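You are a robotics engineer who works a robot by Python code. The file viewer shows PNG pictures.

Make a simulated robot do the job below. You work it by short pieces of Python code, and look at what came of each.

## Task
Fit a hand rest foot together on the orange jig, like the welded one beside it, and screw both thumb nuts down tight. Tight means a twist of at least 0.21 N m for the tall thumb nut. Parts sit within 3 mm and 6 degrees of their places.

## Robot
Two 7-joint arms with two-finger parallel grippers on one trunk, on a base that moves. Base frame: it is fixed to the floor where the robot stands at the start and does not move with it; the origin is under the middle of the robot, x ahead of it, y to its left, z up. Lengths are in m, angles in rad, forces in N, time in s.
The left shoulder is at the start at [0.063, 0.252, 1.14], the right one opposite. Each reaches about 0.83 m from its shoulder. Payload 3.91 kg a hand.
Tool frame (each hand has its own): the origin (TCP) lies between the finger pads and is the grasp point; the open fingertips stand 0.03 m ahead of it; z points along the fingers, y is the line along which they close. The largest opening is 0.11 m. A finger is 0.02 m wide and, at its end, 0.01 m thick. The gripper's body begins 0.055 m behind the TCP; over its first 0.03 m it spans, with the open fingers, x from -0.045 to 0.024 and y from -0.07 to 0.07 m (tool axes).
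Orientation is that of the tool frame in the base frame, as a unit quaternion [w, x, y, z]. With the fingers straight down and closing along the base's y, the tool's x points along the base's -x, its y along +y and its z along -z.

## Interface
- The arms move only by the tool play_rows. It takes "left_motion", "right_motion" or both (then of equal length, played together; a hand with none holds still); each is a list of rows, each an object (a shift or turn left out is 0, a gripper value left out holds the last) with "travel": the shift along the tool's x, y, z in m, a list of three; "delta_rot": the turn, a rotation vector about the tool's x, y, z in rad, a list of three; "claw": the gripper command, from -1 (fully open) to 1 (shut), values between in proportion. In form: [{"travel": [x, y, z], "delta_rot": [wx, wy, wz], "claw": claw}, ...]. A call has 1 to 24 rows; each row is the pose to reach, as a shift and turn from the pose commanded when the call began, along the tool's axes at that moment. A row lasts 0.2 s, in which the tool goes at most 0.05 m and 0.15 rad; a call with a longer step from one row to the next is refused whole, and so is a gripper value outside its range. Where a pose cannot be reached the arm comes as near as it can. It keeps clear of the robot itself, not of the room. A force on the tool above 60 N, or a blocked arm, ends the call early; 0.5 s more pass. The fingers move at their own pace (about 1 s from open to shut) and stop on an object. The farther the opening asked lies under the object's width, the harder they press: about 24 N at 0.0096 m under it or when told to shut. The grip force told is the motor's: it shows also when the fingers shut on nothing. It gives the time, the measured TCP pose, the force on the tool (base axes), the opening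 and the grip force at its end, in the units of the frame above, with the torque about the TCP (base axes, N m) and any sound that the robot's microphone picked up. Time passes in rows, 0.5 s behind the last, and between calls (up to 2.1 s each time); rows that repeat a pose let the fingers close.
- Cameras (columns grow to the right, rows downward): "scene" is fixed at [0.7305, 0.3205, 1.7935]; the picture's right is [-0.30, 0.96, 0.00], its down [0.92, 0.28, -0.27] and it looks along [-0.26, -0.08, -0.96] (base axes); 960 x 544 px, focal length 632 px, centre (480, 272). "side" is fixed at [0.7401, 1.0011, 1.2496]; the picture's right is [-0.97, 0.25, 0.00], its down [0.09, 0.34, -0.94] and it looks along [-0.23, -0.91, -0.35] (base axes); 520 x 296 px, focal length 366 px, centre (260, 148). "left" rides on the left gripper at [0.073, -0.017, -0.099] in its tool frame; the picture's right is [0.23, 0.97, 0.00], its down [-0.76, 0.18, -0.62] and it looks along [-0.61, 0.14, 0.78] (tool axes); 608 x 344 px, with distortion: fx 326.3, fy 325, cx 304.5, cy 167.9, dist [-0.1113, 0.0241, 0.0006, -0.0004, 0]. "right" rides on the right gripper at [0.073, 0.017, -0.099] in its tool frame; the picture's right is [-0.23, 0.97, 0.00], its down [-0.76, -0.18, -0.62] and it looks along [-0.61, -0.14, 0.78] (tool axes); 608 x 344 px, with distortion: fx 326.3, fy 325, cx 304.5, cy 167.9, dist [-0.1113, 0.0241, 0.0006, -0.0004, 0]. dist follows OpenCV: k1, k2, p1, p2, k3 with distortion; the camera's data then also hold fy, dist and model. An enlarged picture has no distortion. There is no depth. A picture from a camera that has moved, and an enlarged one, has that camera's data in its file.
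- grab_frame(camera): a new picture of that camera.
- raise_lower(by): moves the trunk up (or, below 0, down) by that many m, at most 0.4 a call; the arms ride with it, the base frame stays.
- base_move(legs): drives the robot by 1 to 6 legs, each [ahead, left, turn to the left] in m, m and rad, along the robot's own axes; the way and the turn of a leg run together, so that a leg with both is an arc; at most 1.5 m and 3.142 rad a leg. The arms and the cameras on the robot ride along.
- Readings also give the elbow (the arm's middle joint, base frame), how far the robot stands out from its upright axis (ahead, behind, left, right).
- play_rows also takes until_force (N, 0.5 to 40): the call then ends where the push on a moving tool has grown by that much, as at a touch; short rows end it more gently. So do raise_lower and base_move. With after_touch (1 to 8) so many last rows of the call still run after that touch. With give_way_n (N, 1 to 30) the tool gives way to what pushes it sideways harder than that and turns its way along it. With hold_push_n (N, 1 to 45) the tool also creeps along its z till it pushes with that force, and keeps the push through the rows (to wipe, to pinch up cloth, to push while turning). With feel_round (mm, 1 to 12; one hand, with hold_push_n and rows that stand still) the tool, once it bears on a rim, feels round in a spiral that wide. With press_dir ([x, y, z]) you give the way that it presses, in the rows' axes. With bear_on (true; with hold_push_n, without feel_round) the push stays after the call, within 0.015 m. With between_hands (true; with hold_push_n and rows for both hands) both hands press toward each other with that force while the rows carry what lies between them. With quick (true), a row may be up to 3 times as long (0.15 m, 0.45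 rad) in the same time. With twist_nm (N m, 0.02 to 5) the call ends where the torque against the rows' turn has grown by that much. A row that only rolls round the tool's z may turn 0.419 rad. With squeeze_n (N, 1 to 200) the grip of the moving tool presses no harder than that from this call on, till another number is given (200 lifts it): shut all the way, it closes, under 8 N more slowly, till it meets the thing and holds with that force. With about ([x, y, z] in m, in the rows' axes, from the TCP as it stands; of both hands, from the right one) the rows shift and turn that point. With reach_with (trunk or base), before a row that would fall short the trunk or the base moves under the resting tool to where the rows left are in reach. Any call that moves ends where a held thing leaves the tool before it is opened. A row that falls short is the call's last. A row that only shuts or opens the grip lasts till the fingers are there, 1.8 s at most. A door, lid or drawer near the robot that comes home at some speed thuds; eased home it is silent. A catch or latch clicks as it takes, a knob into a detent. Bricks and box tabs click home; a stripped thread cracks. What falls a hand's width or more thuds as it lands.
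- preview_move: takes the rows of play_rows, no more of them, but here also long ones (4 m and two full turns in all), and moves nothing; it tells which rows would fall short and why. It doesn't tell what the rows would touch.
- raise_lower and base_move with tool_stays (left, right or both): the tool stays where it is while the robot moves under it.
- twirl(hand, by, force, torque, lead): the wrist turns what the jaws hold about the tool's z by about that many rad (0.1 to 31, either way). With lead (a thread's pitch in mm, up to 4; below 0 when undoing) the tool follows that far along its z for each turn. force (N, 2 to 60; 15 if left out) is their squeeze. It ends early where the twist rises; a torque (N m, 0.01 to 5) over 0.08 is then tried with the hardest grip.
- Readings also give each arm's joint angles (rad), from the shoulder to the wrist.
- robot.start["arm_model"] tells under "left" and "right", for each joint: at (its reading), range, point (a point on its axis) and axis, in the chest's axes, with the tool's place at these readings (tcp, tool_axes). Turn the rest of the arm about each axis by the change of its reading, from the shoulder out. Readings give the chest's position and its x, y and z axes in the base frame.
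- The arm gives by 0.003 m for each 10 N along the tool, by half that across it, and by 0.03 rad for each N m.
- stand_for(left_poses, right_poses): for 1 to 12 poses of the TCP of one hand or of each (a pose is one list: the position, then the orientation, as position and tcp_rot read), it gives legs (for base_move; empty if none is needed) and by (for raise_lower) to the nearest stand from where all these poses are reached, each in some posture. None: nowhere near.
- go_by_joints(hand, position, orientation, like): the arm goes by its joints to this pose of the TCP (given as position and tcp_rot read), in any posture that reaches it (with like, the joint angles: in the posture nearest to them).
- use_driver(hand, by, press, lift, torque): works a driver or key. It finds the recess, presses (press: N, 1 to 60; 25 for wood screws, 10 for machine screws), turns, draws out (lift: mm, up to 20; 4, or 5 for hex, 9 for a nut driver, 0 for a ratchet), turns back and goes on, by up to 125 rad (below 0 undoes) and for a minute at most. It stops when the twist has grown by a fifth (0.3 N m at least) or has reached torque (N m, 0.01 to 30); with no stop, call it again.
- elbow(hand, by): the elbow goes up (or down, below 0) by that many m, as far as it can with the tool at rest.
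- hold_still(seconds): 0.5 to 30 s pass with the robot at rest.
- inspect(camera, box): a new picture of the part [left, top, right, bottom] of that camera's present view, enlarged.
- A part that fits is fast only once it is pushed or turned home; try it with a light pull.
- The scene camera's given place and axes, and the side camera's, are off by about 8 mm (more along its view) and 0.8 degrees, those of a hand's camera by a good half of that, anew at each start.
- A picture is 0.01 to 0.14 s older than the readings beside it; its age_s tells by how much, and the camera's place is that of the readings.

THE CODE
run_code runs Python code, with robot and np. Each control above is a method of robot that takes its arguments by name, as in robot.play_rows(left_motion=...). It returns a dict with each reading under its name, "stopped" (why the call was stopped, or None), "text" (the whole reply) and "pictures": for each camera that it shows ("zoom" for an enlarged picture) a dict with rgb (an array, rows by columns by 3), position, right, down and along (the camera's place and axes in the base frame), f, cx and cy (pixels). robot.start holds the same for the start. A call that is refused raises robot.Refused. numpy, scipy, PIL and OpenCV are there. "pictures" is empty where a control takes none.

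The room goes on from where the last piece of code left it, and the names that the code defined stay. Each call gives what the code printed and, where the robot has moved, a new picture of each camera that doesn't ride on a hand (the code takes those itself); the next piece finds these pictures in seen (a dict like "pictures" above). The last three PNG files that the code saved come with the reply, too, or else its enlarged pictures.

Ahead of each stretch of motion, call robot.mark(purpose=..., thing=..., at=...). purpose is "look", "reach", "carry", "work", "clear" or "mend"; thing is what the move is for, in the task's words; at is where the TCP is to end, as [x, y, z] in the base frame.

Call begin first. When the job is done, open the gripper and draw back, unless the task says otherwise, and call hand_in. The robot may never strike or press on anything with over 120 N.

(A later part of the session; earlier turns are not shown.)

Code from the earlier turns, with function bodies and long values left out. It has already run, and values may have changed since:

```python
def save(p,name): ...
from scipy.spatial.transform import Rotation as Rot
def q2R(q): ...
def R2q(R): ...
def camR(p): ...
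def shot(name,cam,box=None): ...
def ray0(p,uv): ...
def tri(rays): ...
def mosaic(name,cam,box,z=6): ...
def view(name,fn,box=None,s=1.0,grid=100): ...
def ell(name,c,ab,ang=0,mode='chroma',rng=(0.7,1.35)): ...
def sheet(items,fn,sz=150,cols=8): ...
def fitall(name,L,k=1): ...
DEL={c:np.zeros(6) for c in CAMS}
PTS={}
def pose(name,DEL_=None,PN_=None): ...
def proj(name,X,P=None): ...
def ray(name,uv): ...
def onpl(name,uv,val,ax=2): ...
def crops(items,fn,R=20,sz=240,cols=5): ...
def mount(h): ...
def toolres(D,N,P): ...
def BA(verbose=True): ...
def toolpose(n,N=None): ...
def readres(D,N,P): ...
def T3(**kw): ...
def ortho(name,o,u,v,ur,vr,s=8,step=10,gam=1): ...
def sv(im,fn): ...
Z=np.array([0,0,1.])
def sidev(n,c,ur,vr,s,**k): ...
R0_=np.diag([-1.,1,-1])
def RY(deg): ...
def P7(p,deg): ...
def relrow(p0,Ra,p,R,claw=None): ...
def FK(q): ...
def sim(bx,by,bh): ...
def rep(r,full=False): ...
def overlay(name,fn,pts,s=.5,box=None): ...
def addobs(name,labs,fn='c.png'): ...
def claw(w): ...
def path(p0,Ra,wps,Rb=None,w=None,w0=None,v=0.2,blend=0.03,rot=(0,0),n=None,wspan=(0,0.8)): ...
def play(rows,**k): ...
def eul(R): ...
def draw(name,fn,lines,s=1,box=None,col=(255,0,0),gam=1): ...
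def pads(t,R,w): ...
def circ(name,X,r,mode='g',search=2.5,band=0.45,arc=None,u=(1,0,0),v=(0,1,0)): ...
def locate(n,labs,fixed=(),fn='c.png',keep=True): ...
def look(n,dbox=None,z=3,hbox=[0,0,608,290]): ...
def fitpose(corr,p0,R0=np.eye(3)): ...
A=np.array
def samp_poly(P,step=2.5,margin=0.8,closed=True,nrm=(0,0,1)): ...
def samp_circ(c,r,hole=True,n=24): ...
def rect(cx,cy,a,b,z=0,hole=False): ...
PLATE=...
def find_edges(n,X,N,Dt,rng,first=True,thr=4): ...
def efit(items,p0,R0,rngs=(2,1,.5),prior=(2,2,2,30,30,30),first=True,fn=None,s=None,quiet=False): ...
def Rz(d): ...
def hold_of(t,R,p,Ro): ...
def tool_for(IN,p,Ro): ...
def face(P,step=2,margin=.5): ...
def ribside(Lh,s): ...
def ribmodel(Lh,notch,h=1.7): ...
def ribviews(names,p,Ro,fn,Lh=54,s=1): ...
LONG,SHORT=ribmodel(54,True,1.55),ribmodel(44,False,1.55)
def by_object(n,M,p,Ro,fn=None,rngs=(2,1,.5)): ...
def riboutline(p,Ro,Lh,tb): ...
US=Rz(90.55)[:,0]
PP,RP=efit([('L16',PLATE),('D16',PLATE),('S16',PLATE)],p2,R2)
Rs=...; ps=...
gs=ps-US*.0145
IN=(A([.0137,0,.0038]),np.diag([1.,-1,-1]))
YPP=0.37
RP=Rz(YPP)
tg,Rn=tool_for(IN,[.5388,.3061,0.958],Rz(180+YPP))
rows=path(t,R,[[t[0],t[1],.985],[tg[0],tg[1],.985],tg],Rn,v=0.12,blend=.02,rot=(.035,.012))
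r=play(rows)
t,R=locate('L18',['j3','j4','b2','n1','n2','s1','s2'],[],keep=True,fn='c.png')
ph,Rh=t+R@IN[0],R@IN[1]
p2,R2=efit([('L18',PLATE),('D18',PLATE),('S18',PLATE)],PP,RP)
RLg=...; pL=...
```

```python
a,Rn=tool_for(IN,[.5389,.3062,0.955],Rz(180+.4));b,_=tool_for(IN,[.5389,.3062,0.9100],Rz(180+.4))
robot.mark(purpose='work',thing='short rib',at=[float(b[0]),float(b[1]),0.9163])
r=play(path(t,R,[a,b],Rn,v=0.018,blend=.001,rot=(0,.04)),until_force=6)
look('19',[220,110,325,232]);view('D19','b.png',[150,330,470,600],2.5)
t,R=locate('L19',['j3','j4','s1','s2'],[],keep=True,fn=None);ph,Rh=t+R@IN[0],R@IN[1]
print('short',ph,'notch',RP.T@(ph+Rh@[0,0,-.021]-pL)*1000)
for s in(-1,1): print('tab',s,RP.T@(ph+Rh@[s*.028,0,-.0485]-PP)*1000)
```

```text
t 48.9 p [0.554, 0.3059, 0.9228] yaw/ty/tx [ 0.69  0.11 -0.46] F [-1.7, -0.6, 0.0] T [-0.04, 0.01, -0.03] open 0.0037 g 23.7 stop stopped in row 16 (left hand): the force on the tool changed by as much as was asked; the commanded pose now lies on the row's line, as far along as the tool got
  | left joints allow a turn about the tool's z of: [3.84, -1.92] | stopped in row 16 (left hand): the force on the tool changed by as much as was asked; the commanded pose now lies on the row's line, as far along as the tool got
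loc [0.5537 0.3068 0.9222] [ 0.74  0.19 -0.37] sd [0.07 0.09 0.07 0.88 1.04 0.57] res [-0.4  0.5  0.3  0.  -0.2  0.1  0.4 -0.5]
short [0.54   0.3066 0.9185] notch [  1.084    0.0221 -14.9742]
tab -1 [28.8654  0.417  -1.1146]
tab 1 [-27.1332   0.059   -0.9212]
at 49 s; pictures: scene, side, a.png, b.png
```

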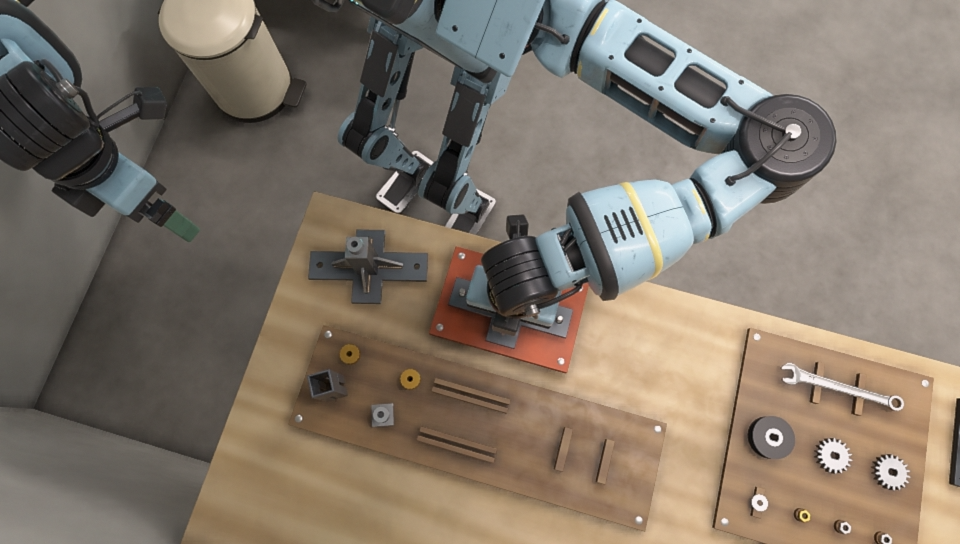

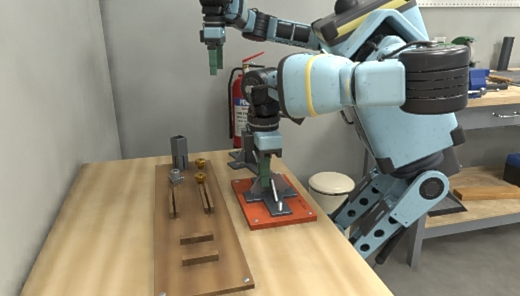

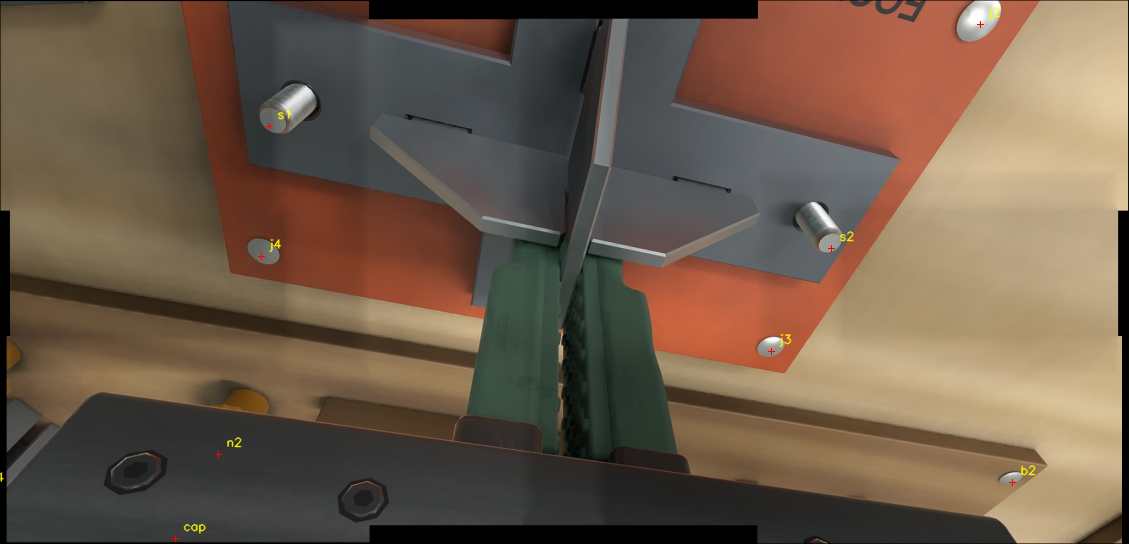

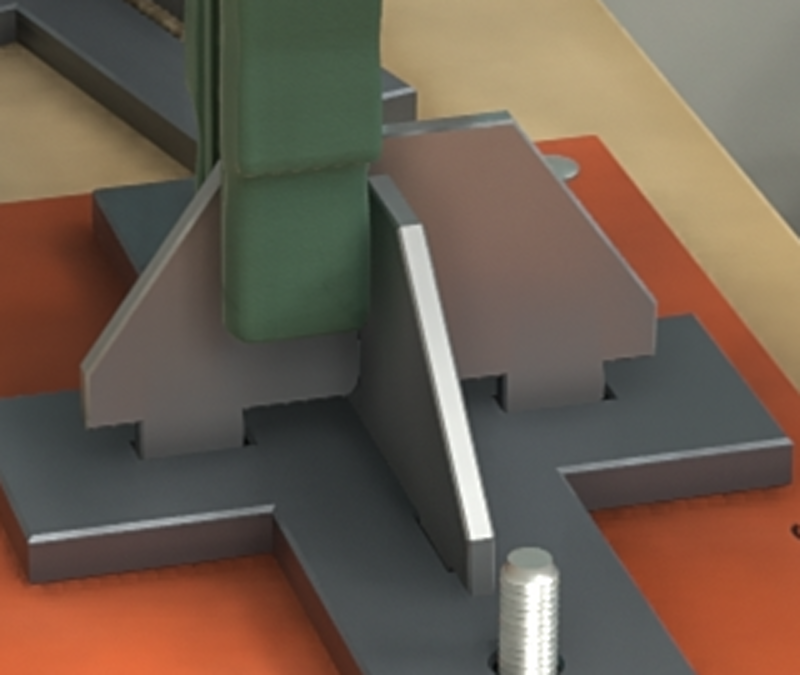

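```python
c=A([-.0009,-.0003,0])
r=play(path(t,R,[t+c+[0,0,-.001],t+c+[0,0,-.0095]],v=0.012,blend=.0005),until_force=10)
look('20',[220,110,325,232]);view('D20','a.png',[150,330,470,600],2.5)
t,R=locate('L20',['j3','j4','s1','s2'],[],keep=True,fn=None);ph,Rh=t+R@IN[0],R@IN[1]
print('short',ph,'notch',RP.T@(ph+Rh@[0,0,-.021]-pL)*1000)
for s in(-1,1): print('tab',s,RP.T@(ph+Rh@[s*.028,0,-.0485]-PP)*1000)
# tube and cap, for the next step
def boxedges(a,z0,z1,cam,p,Ro,top=True,bottom=False,step=2):
    """outline of a square prism as seen from a camera"""
    o=Ro.T@(pose(cam)[0]-p)*1000;Cn=[(a,a),(-a,a),(-a,-a),(a,-a)];N=[(0,1),(-1,0),(0,-1),(1,0)];vis=[o[:2]@A(n)>a for n in N];out=[]
    for i in range(4):
        c=A(Cn[i],float);c2=A(Cn[(i+1)%4],float)
        if vis[i]!=vis[i-1]:
            v=c-o[:2];n=A([v[1],-v[0]]);n*=np.sign(n@c)/np.linalg.norm(n)
            out+=[np.r_[c*(a-.15)/a,z,n,0,0,0,1] for z in np.arange(z0+1,z1-.5,step)]
        d=(c2-c)/2/a
        if top and not vis[i]: out+=[np.r_[c+d*s-.15*A(N[i]),z1-.15,N[i],0,d,0] for s in np.arange(1,2*a,step/2)]
        if bottom and vis[i]: out+=[np.r_[c+d*s-.15*A(N[i]),z0+.15,N[i],0,d,0] for s in np.arange(1,2*a,step/2)]
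    return A(out)
pt,Rt=A([.7243,.0961,.9492]),Rz(33)
for k in range(2): pt,Rt=efit([(n,boxedges(15,-90,0,n,pt,Rt,bottom=True)) for n in('S0','D0','R0')],pt,Rt,first=False,fn='b.png',rngs=(1.2,.8,.5),prior=(2,2,2,1,1,30))
```

```text
t 50.4 p [0.5529, 0.3061, 0.9164] yaw/ty/tx [ 0.57 -0.   -0.11] F [2.1, 0.8, 7.0] T [0.08, 0.07, -0.09] open 0.0037 g 23.9 stop None
  | left joints allow a turn about the tool's z of: [3.84, -1.92]
loc [0.5526 0.3061 0.9166] [ 0.68 -0.02 -0.06] sd [0.06 0.09 0.07 0.86 1.02 0.59] res [-0.7  0.3  0.4 -0.3 -0.3  0.4  0.5 -0.4]
short [0.5389 0.306  0.9128] notch [  0.0654  -0.484  -20.6862]
tab -1 [27.9527  0.0325 -6.7189]
tab 1 [-28.0465  -0.2716  -6.7425]
efit [0.7244 0.0958 0.9486] [34.37 -0.09 -0.04] n 493 in 370 med 0.89 sd [0.03 0.02 0.05 0.4  0.59 1.4 ]
efit [0.7244 0.0958 0.9486] [34.36 -0.12 -0.04] n 495 in 373 med 0.87 sd [0.03 0.02 0.05 0.4  0.53 1.4 ]
at 50 s; pictures: scene, side, a.png, b.png
```

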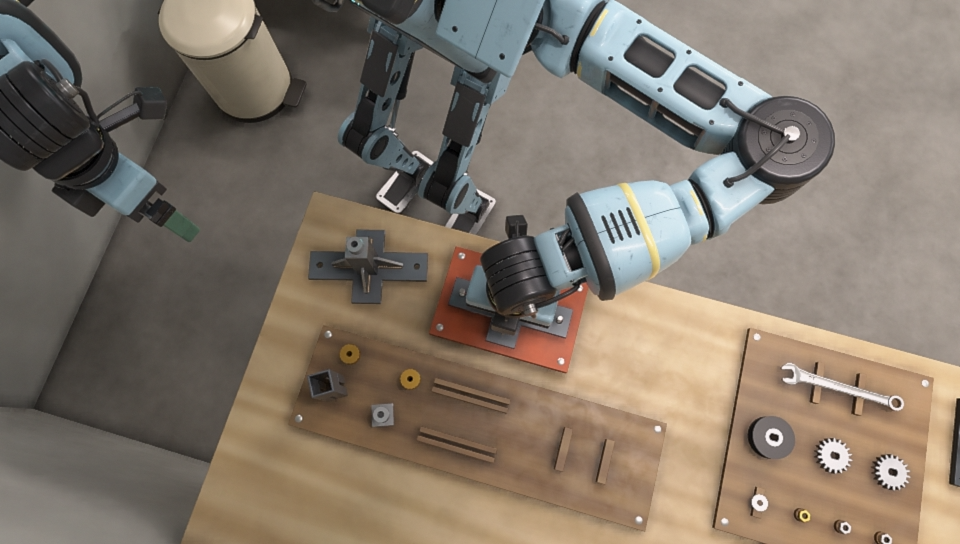

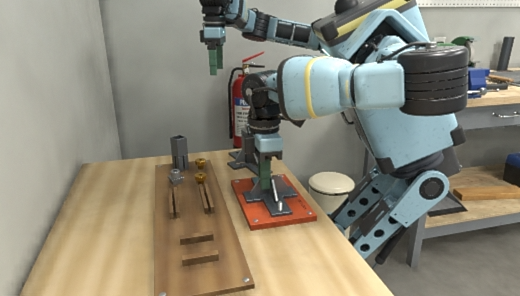

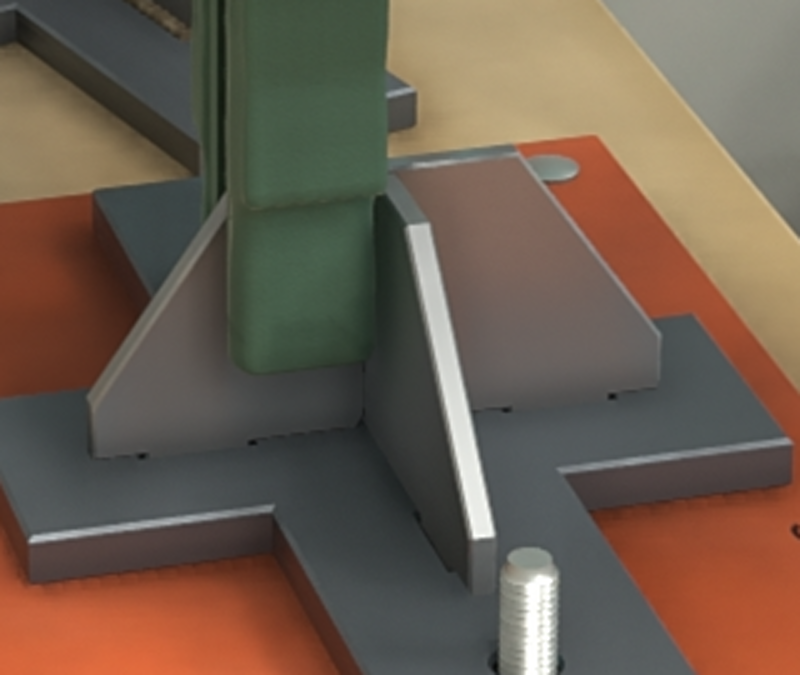

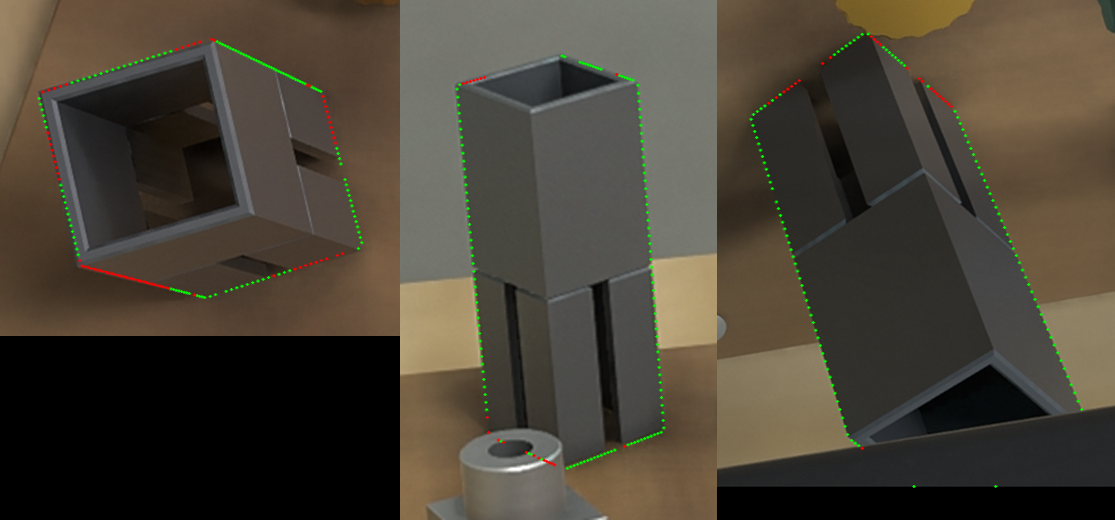

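```python
robot.mark(purpose='clear',thing='short rib',at=[float(t[0]),float(t[1]),0.965])
r=play([{'travel':[0,0,-.003],'claw':claw(.014)},{'travel':[0,0,-.003],'claw':claw(.018)}])
pre=A([pt[0],pt[1],0.988])
rows=path(t,R,[[t[0],t[1],.97],[pt[0],pt[1],1.01],pre],RY(34.4),w=0.052,w0=.018,wspan=(.12,.7),v=.16,blend=.02,rot=(.04,.02));print(len(rows),robot.preview_move(left_motion=rows)['text'])
robot.mark(purpose='reach',thing='square tube',at=[float(pt[0]),float(pt[1]),0.947])
r=play(rows);print(pre,r['left_elbow'],r['left_joint angles'])
look('21',[140,70,325,232]);view('D21','b.png');
```

```text
t 50.9 p [0.5529, 0.3055, 0.9157] yaw/ty/tx [ 0.57  0.   -0.  ] F [-0.6, 0.0, -0.5] T [0.02, 0.02, 0.0] open 0.0178 g 0.1 stop None
  | left joints allow a turn about the tool's z of: [3.84, -1.92]
15 every row is in reach
t 54.4 p [0.725, 0.0968, 0.9866] yaw/ty/tx [34.44  0.07  0.22] F [0.8, -0.6, -0.3] T [0.02, -0.01, -0.02] open 0.0519 g 0.0 stop None
  | left joints allow a turn about the tool's z of: [4.538, -1.396]
[0.7244 0.0958 0.988 ] [0.5551, 0.3426, 1.1184] [1.916, 0.757, -1.281, 1.543, 1.478, -1.778, 1.663]
at 54 s; pictures: scene, side, a.png, b.png
```

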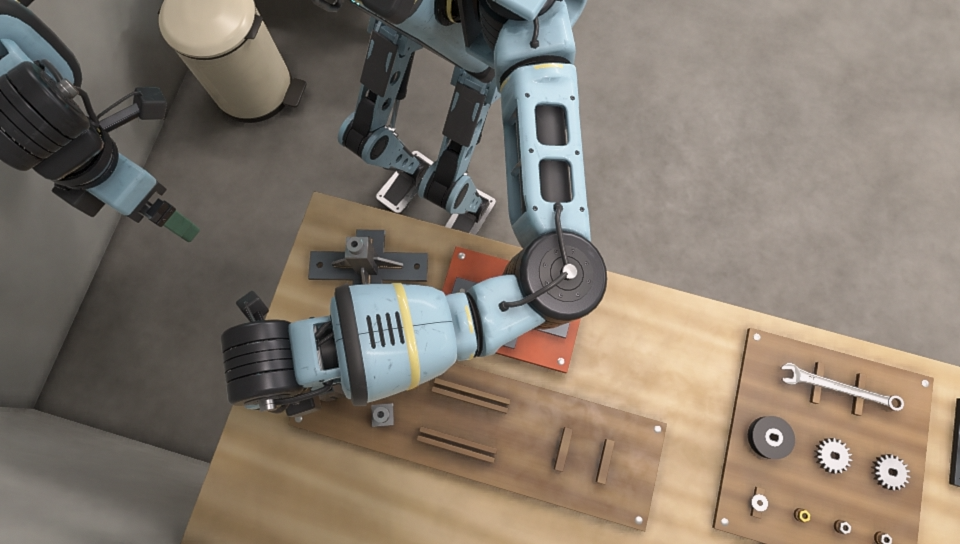

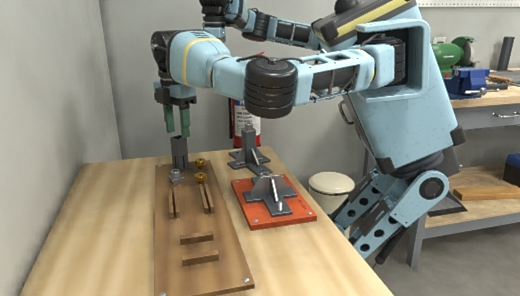

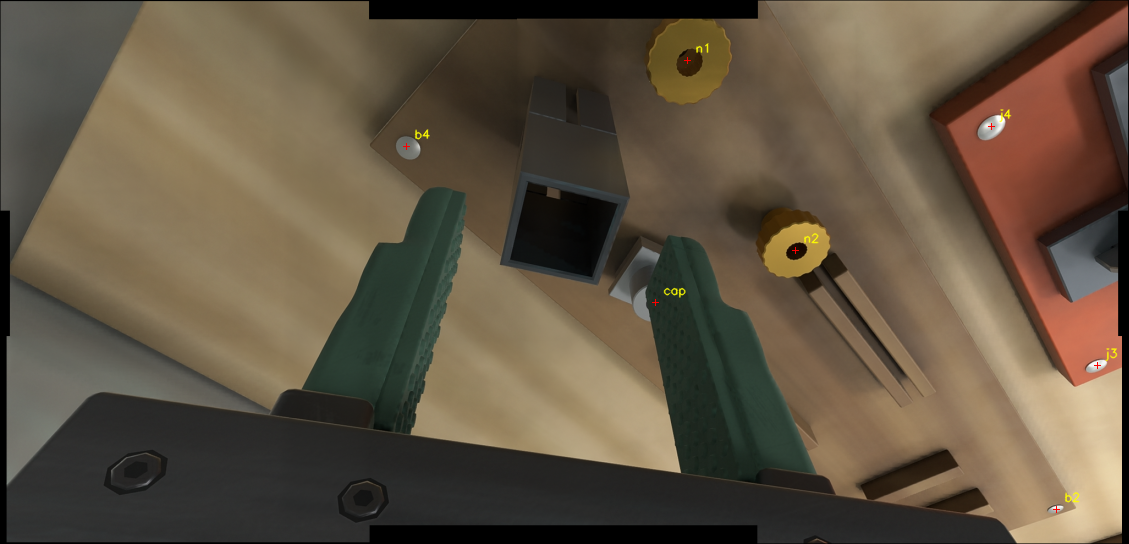

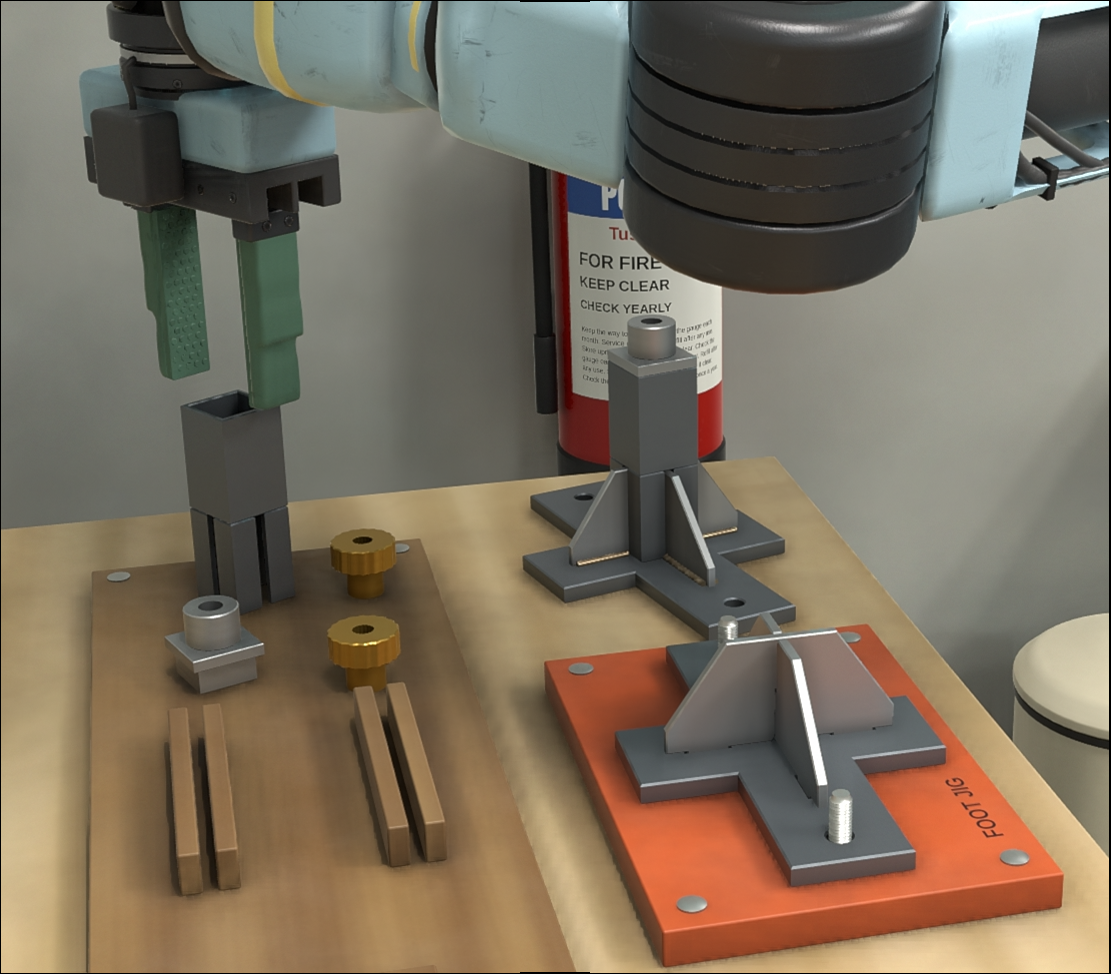

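```python
t,R=locate('L21',['j4','n1','n2','b4'],[],keep=True,fn=None)
pt,Rt=efit([(n,boxedges(15,-90,0,n,pt,Rt,bottom=True)) for n in('S0','D21','L21')],pt,Rt,first=False,rngs=(1.2,.8,.5),prior=(2,2,2,1,1,30))
tg=A([pt[0],pt[1],.9465]);yt=Rot.from_matrix(Rt).as_euler('zyx',degrees=True)[0]
rows=path(t,R,[tg],RY(yt),w=.042,v=.055);rows.append(dict(rows[-1],claw=1))
r=play(rows);print(r['left_elbow'])
look('22',[140,90,230,190]);t,R=locate('L22',['j4','n1','n2','b4'],[],keep=True,fn=None)
print(R.T@(pt-t)*1000)
pt2,Rt2=efit([(n,boxedges(15,-90,0,n,pt,Rt,bottom=True)) for n in('D22','L22')],pt,Rt,first=False,rngs=(1.5,.8,.5),prior=(2,2,2,10,10,10),fn='b.png')
print(R.T@(pt2-t)*1000,Rot.from_matrix(R.T@Rt2@R0_).as_rotvec(degrees=True))
```

```text
loc [0.7243 0.0954 0.9864] [34.47  0.17 -0.03] sd [0.13 0.13 0.12 1.08 0.93 0.41] res [ 0.  -0.2 -0.7 -0.   0.4  0.5  0.2 -0.4]
efit [0.7244 0.096  0.9489] [33.06 -0.09  0.01] n 544 in 411 med 1.06 sd [0.02 0.02 0.03 0.45 0.43 1.3 ]
t 56.4 p [0.725, 0.0965, 0.9508] yaw/ty/tx [33.1  -0.41  0.24] F [1.3, 0.7, 0.7] T [0.02, -0.04, -0.01] open 0.0298 g 23.7 stop None
  | left joints allow a turn about the tool's z of: [4.538, -1.396]
[0.549, 0.3492, 1.1013]
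loc [0.7241 0.0959 0.95  ] [33.11 -0.27  0.18] sd [0.1  0.1  0.1  1.03 0.87 0.4 ] res [-0.2 -0.2 -0.2  0.4  0.5  0.1 -0.2 -0.3]
[-0.2841 -0.0398  1.1515]
efit [0.7242 0.0963 0.9487] [33.25 -0.09 -0.12] n 327 in 256 med 0.64 sd [0.03 0.04 0.04 0.67 0.5  1.36]
[-0.2968  0.3391  1.3309] [ 0.1476  0.3095 -0.1433]
at 56 s; pictures: scene, side, a.png, b.png
```

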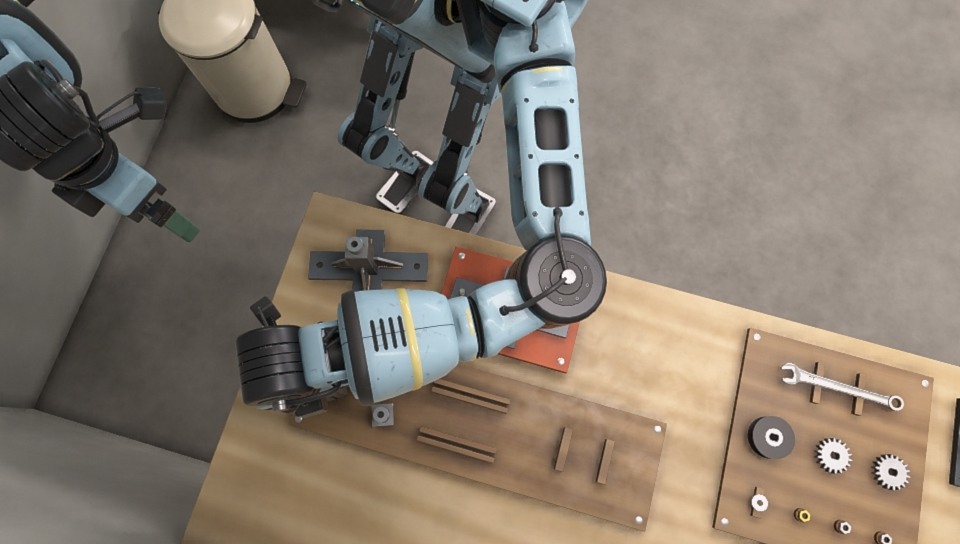

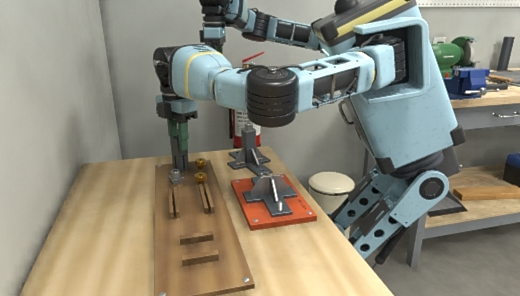

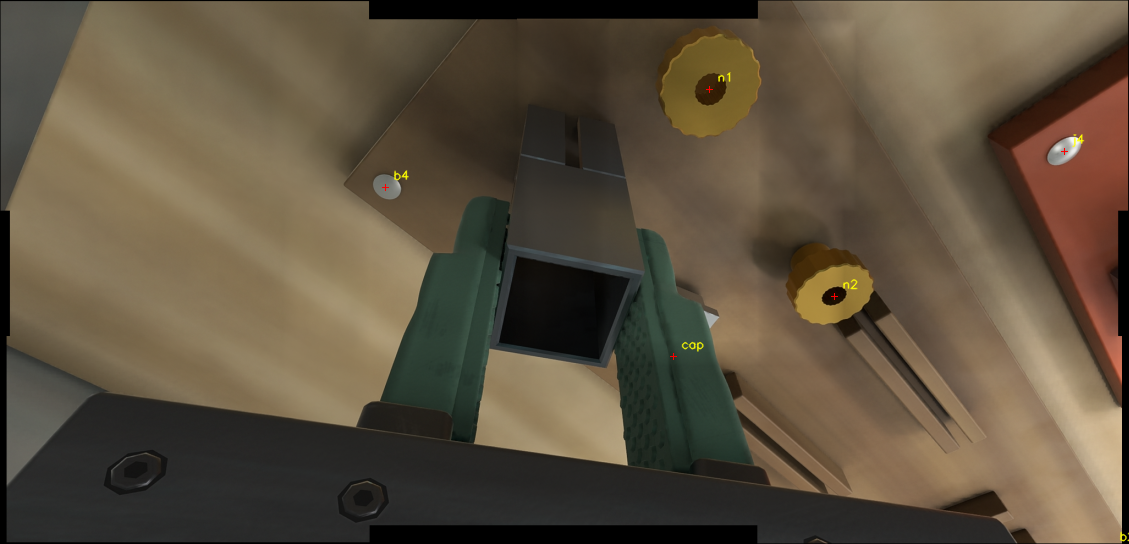

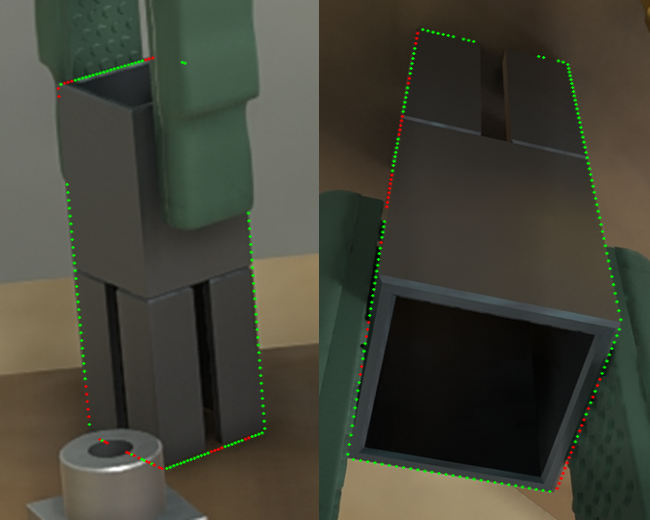

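```python
IN=(A([-.0003,0.0001,.0012]),Rot.from_rotvec([0,.28,0],degrees=True).as_matrix()@R0_)
tg,Rn=tool_for(IN,[.5389,.3061,1.008],Rz(.4))
rows=path(t,R,[[t[0],t[1],1.012],[tg[0],tg[1],1.035],tg],Rn,v=0.13,blend=.02,rot=(.03,.03));print(len(rows),robot.preview_move(left_motion=rows)['text'])
robot.mark(purpose='carry',thing='square tube',at=[float(tg[0]),float(tg[1]),0.9622])
r=play(rows);print(tg,r['left_elbow'])
look('23',[220,90,325,232]);view('D23','b.png',s=1.2);
t,R=locate('L23',['j3','j4','b2','n1','n2','s1','s2'],[],keep=True,fn='c.png')
ph,Rh=t+R@IN[0],R@IN[1]
p2,R2=efit([('L23',PLATE),('D23',PLATE)],PP,RP)
print('bottom',ph+Rh@[0,0,-.09])
pt2,Rt2=efit([(n,boxedges(15,-90,0,n,ph,Rh,bottom=True)) for n in('D23','L23')],ph,Rh,first=False,rngs=(1.5,.8,.5),prior=(2,2,2,10,10,10))
print('bottom',pt2+Rt2@[0,0,-.09])
```

```text
20 every row is in reach
t 60.7 p [0.5401, 0.3084, 1.0067] yaw/ty/tx [-0.   -0.57 -0.34] F [0.7, -0.4, -1.3] T [0.03, -0.02, -0.03] open 0.0298 g 24.0 stop None
  | left joints allow a turn about the tool's z of: [3.84, -1.92]
[0.5386 0.306  1.0092] [0.3391, 0.5422, 1.1505]
loc [0.5383 0.3076 1.0069] [ 0.04 -0.5  -0.25] sd [0.11 0.07 0.1  0.28 0.81 0.21] res [ 0.6  0.1  0.2 -0.4 -0.5  0.7 -0.1  0.5  0.2 -0.5 -0.6  0.8  0.4 -1.8]
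efit [0.5391 0.3061 0.8709] [0.47 0.09 0.03] n 348 in 300 med 0.55 sd [0.02 0.02 0.03 0.54 0.95 0.26]
bottom [0.5389 0.3074 0.9157]
efit [0.5388 0.3081 1.0055] [ 0.02 -0.1  -0.78] n 351 in 256 med 0.98 sd [0.04 0.03 0.04 0.51 0.54 1.26]
bottom [0.539  0.3069 0.9155]
at 61 s; pictures: scene, side, a.png, b.png, c.png
```

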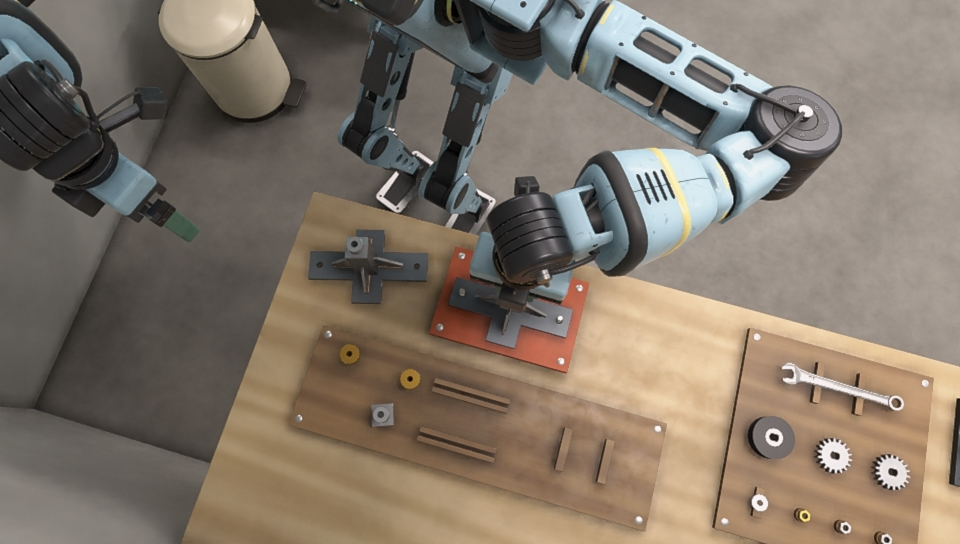

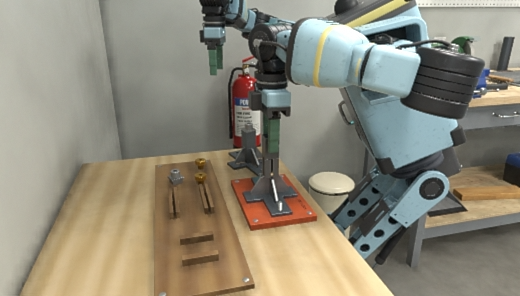

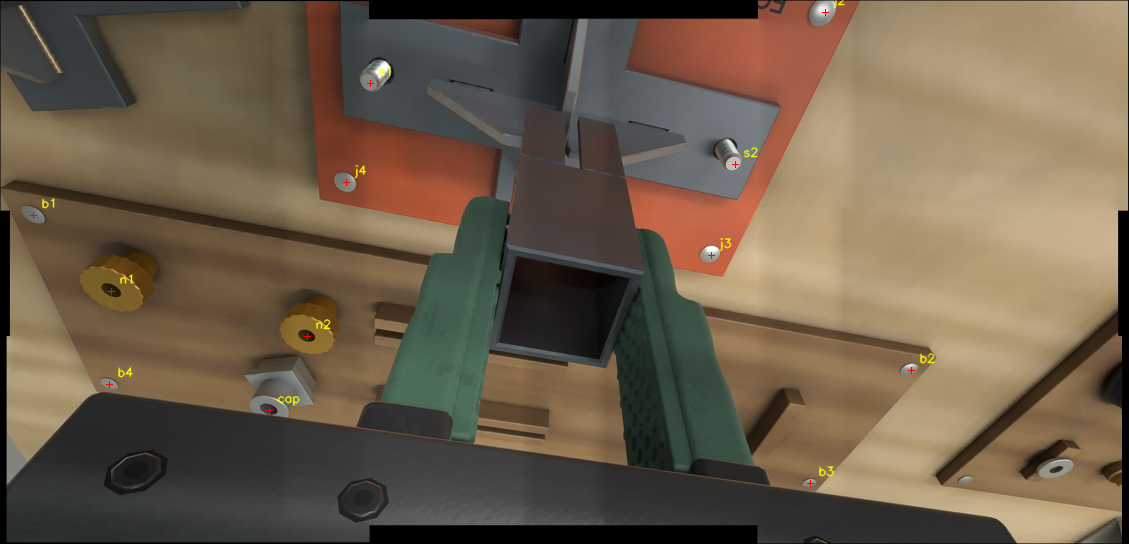

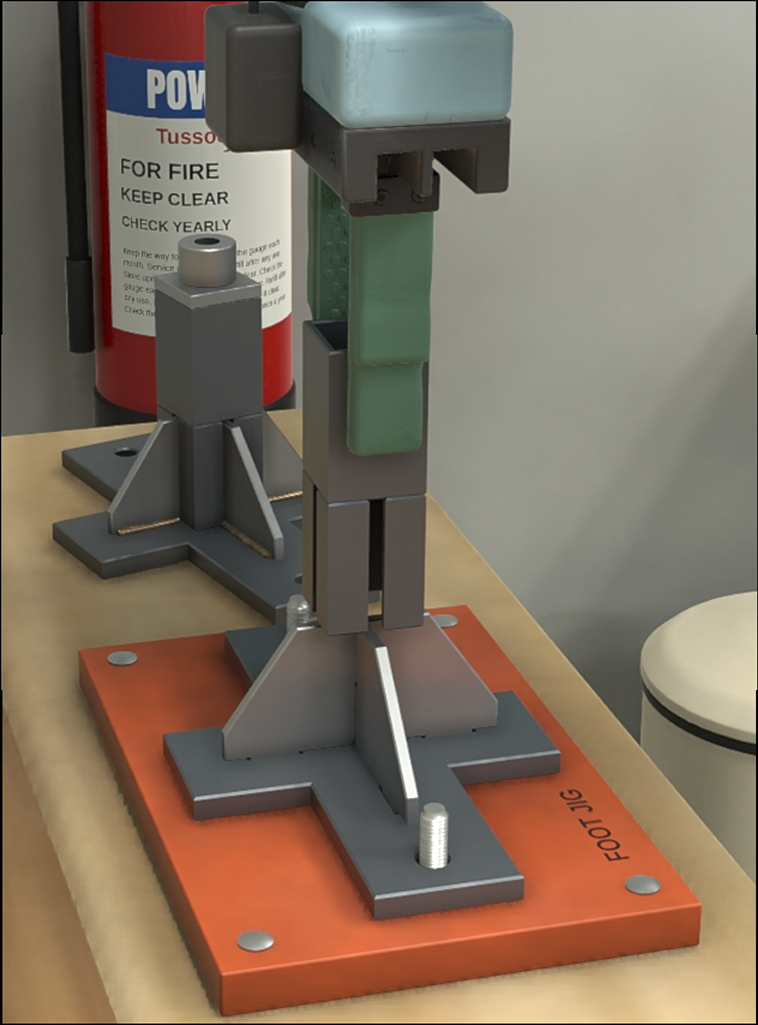

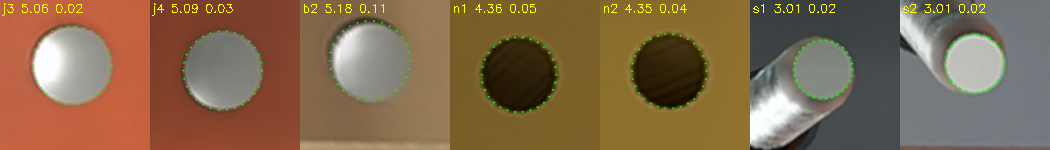

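```python
mosaic('S23','scene',[430,265,590,355])
c0=A([.5389,.3061,.9128]);ex,ey=RP[:,0],RP[:,1]
def st(im):
    f=im.astype(float);lo,hi=np.percentile(f,[1,97]);return ((f-lo)/(hi-lo)*230).clip(0,255).astype(np.uint8)
k=dict(s=14,step=2)
a=np.vstack([st(ortho('L23',c0-.015*ex,ey,-Z,(-20,20),(-22,0),**k)),st(ortho('L23',c0,ey,-ex,(-20,20),(8,24),**k))])
b=np.vstack([st(ortho('D23',c0+.0162*ey,ex,-Z,(-20,20),(-22,0),**k)),st(ortho('D23',c0,ex,ey,(-20,20),(8,24),**k))])
sv(np.hstack([a,b]),'a.png')
sv(np.hstack([st(ortho('S23',c0,ey,ex,(-25,25),(-10,26),**k)),st(ortho('S23',c0+.015*ex,ey,-Z,(-17,17),(-36,0),**k))]),'b.png')
```

```text
at 61 s; pictures: a.png, b.png
```

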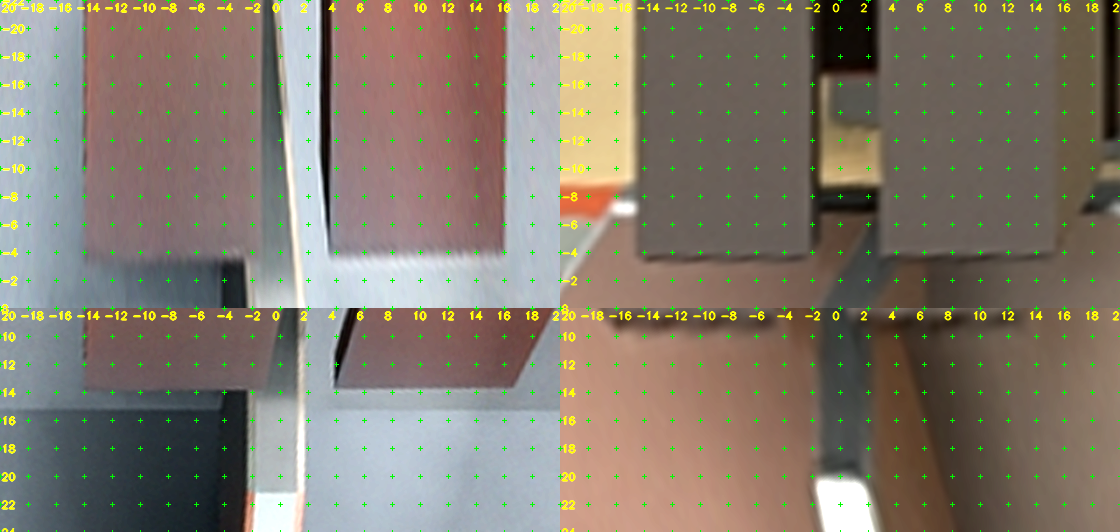

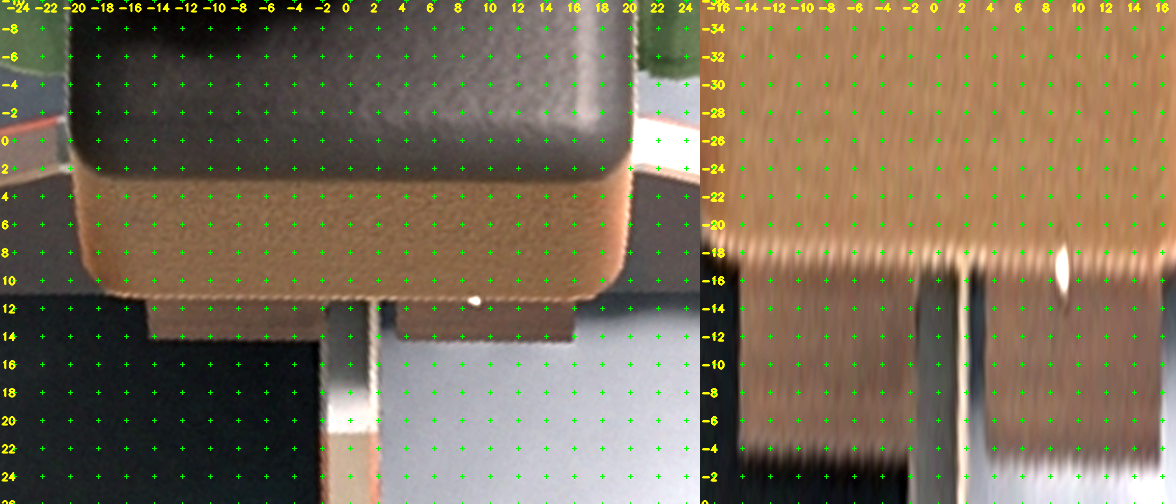

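```python
c=A([-.0002,-.00115,0])
robot.mark(purpose='work',thing='square tube',at=[float(t[0]+c[0]),float(t[1]+c[1]),0.9622])
r=play(path(t,R,[t+c+[0,0,-.0015],t+c+[0.0002,-.0002,-.048]],Rz(.6)@R,v=0.018,blend=.0005,rot=(0,.046)),until_force=5)
look('24',[220,90,325,232]);view('D24','b.png',[150,250,470,760],1.6);
t,R=locate('L24',['j3','j4','s1','s2'],[],keep=True,fn=None)
ph,Rh=t+R@IN[0],R@IN[1]
print('bottom',ph+Rh@[0,0,-.09])
```

```text
t 65.0 p [0.54, 0.3066, 0.9622] yaw/ty/tx [ 1.15 -0.35 -0.23] F [0.1, -0.5, 0.0] T [0.07, 0.02, 0.02] open 0.0298 g 24.0 stop stopped in row 19 (left hand): the force on the tool changed by as much as was asked; the commanded pose now lies on the row's line, as far along as the tool got
  | left joints allow a turn about the tool's z of: [3.84, -1.92] | stopped in row 19 (left hand): the force on the tool changed by as much as was asked; the commanded pose now lies on the row's line, as far along as the tool got
loc [0.5392 0.3066 0.9621] [ 1.09 -0.4  -0.23] sd [0.1  0.14 0.09 0.99 1.07 0.58] res [-0.   0.6  0.5 -0.4 -0.6  0.1  0.2 -0.3]
bottom [0.5397 0.3063 0.8709]
at 65 s; pictures: scene, side, a.png, b.png
```

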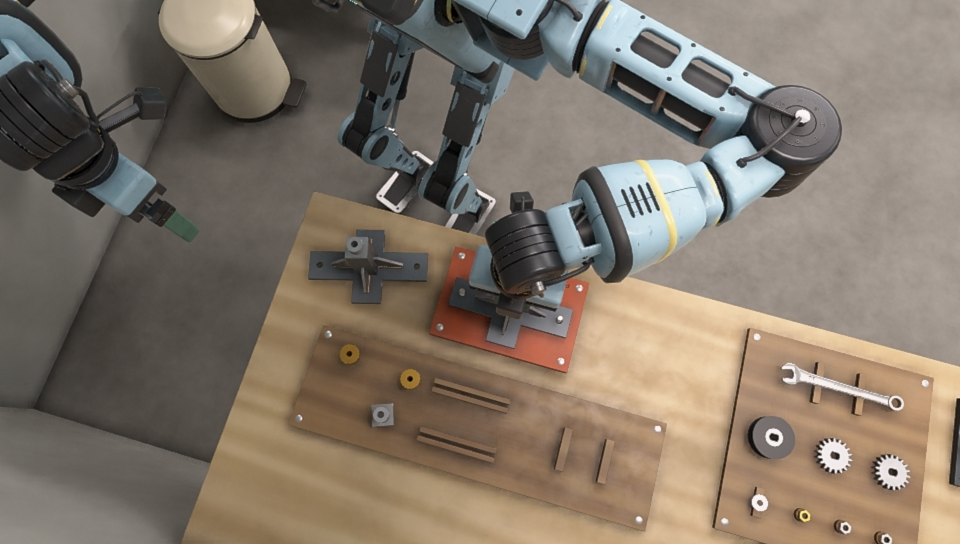

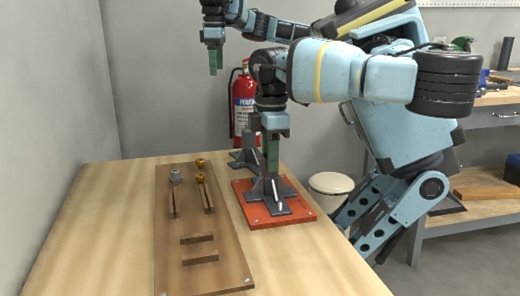

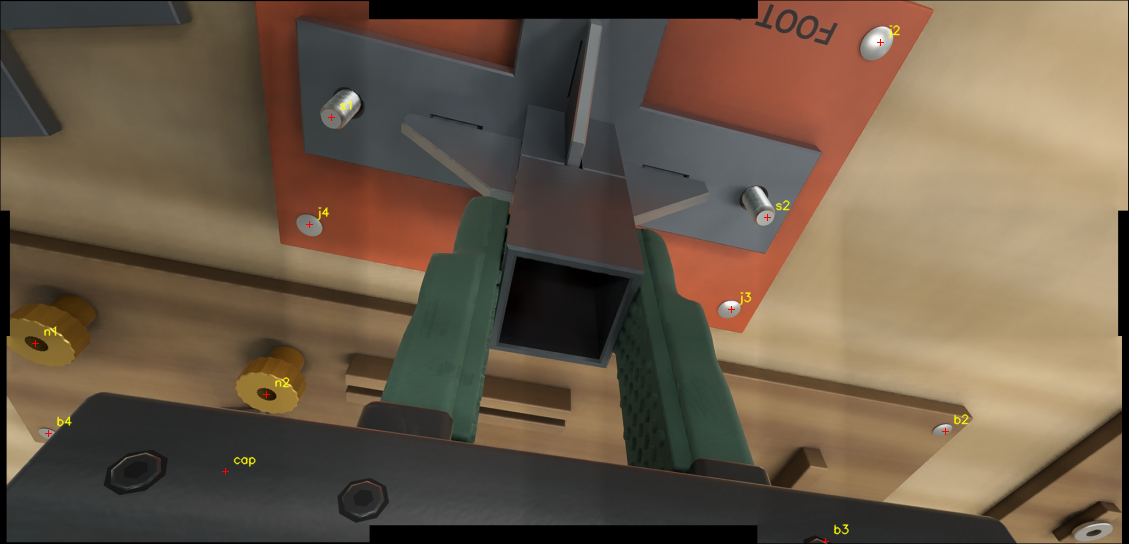

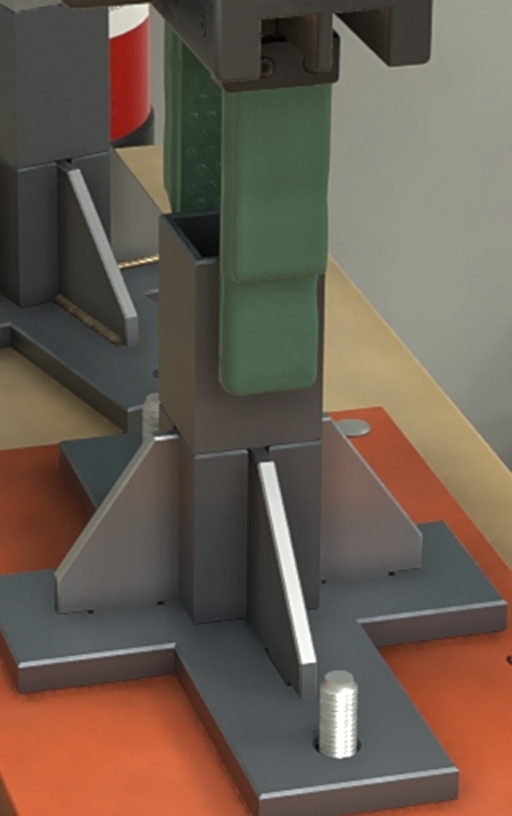

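```python
BA(False);print(DEL['left']*1000,PTS['cap'],PTS['n1'],PTS['n2'],PTS['s1'],PTS['s2'])
t,R=toolpose('L24')
# cap frame: origin at the top of the boss
CAP=A(samp_poly(rect(0,0,14.7,14.7,z=-14),1.2)+samp_circ((0,0,0),4.97,n=40)+samp_circ((0,0,0),10.5,False,n=40))
pc,Rc=efit([(n,CAP) for n in('S0','L1','D21')],PTS['cap'],Rz(20.5),fn='c.png',rngs=(1.2,.8,.5),prior=(2,2,2,2,2,30))
yc=Rot.from_matrix(Rc).as_euler('zyx',degrees=True)[0]
robot.mark(purpose='clear',thing='square tube',at=[float(t[0]),float(t[1]),1.01])
r=play([{'claw':claw(.044)}])
pre=A([pc[0],pc[1],0.93])
rows=path(t,R,[[t[0],t[1],1.018],[pc[0],pc[1],.975],pre],RY(yc),w=0.040,w0=.044,wspan=(.3,.7),v=.16,blend=.02,rot=(.05,.02));print(len(rows),robot.preview_move(left_motion=rows)['text'])
robot.mark(purpose='reach',thing='cap with the boss',at=[float(pc[0]),float(pc[1]),0.9085])
r=play(rows);print(pre,r['left_elbow'],r['left_joint angles'])
look('25',[140,70,325,232]);view('D25','b.png');
```

```text
rms 0.23676407414712522 []
[ 0.7678 -3.7641  2.615  -2.0935 -1.1716  2.0928] [0.7404 0.1756 0.891 ] [0.673  0.1043 0.884 ] [0.682  0.1983 0.884 ] [0.5396 0.2317 0.887 ] [0.5381 0.3798 0.8869]
efit [0.7404 0.1756 0.8909] [20.53  0.02  0.13] n 429 in 339 med 0.95 sd [0.02 0.02 0.05 1.71 1.59 2.56]
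t 65.5 p [0.54, 0.306, 0.9635] yaw/ty/tx [ 1.15 -0.35 -0.23] F [-0.1, 0.2, 0.1] T [0.0, 0.02, 0.01] open 0.0437 g 0.0 stop None
  | left joints allow a turn about the tool's z of: [3.84, -1.92]
15 every row is in reach
t 69.0 p [0.7394, 0.1732, 0.9307] yaw/ty/tx [20.15  0.36  0.05] F [0.5, -0.4, -0.5] T [0.02, -0.01, -0.01] open 0.0406 g 0.1 stop None
  | left joints allow a turn about the tool's z of: [4.189, -1.745]
[0.7404 0.1756 0.93  ] [0.5243, 0.3911, 1.0847] [1.759, 0.909, -1.22, 1.543, 1.403, -1.7, 1.244]
at 69 s; pictures: scene, side, c.png, a.png, b.png
```

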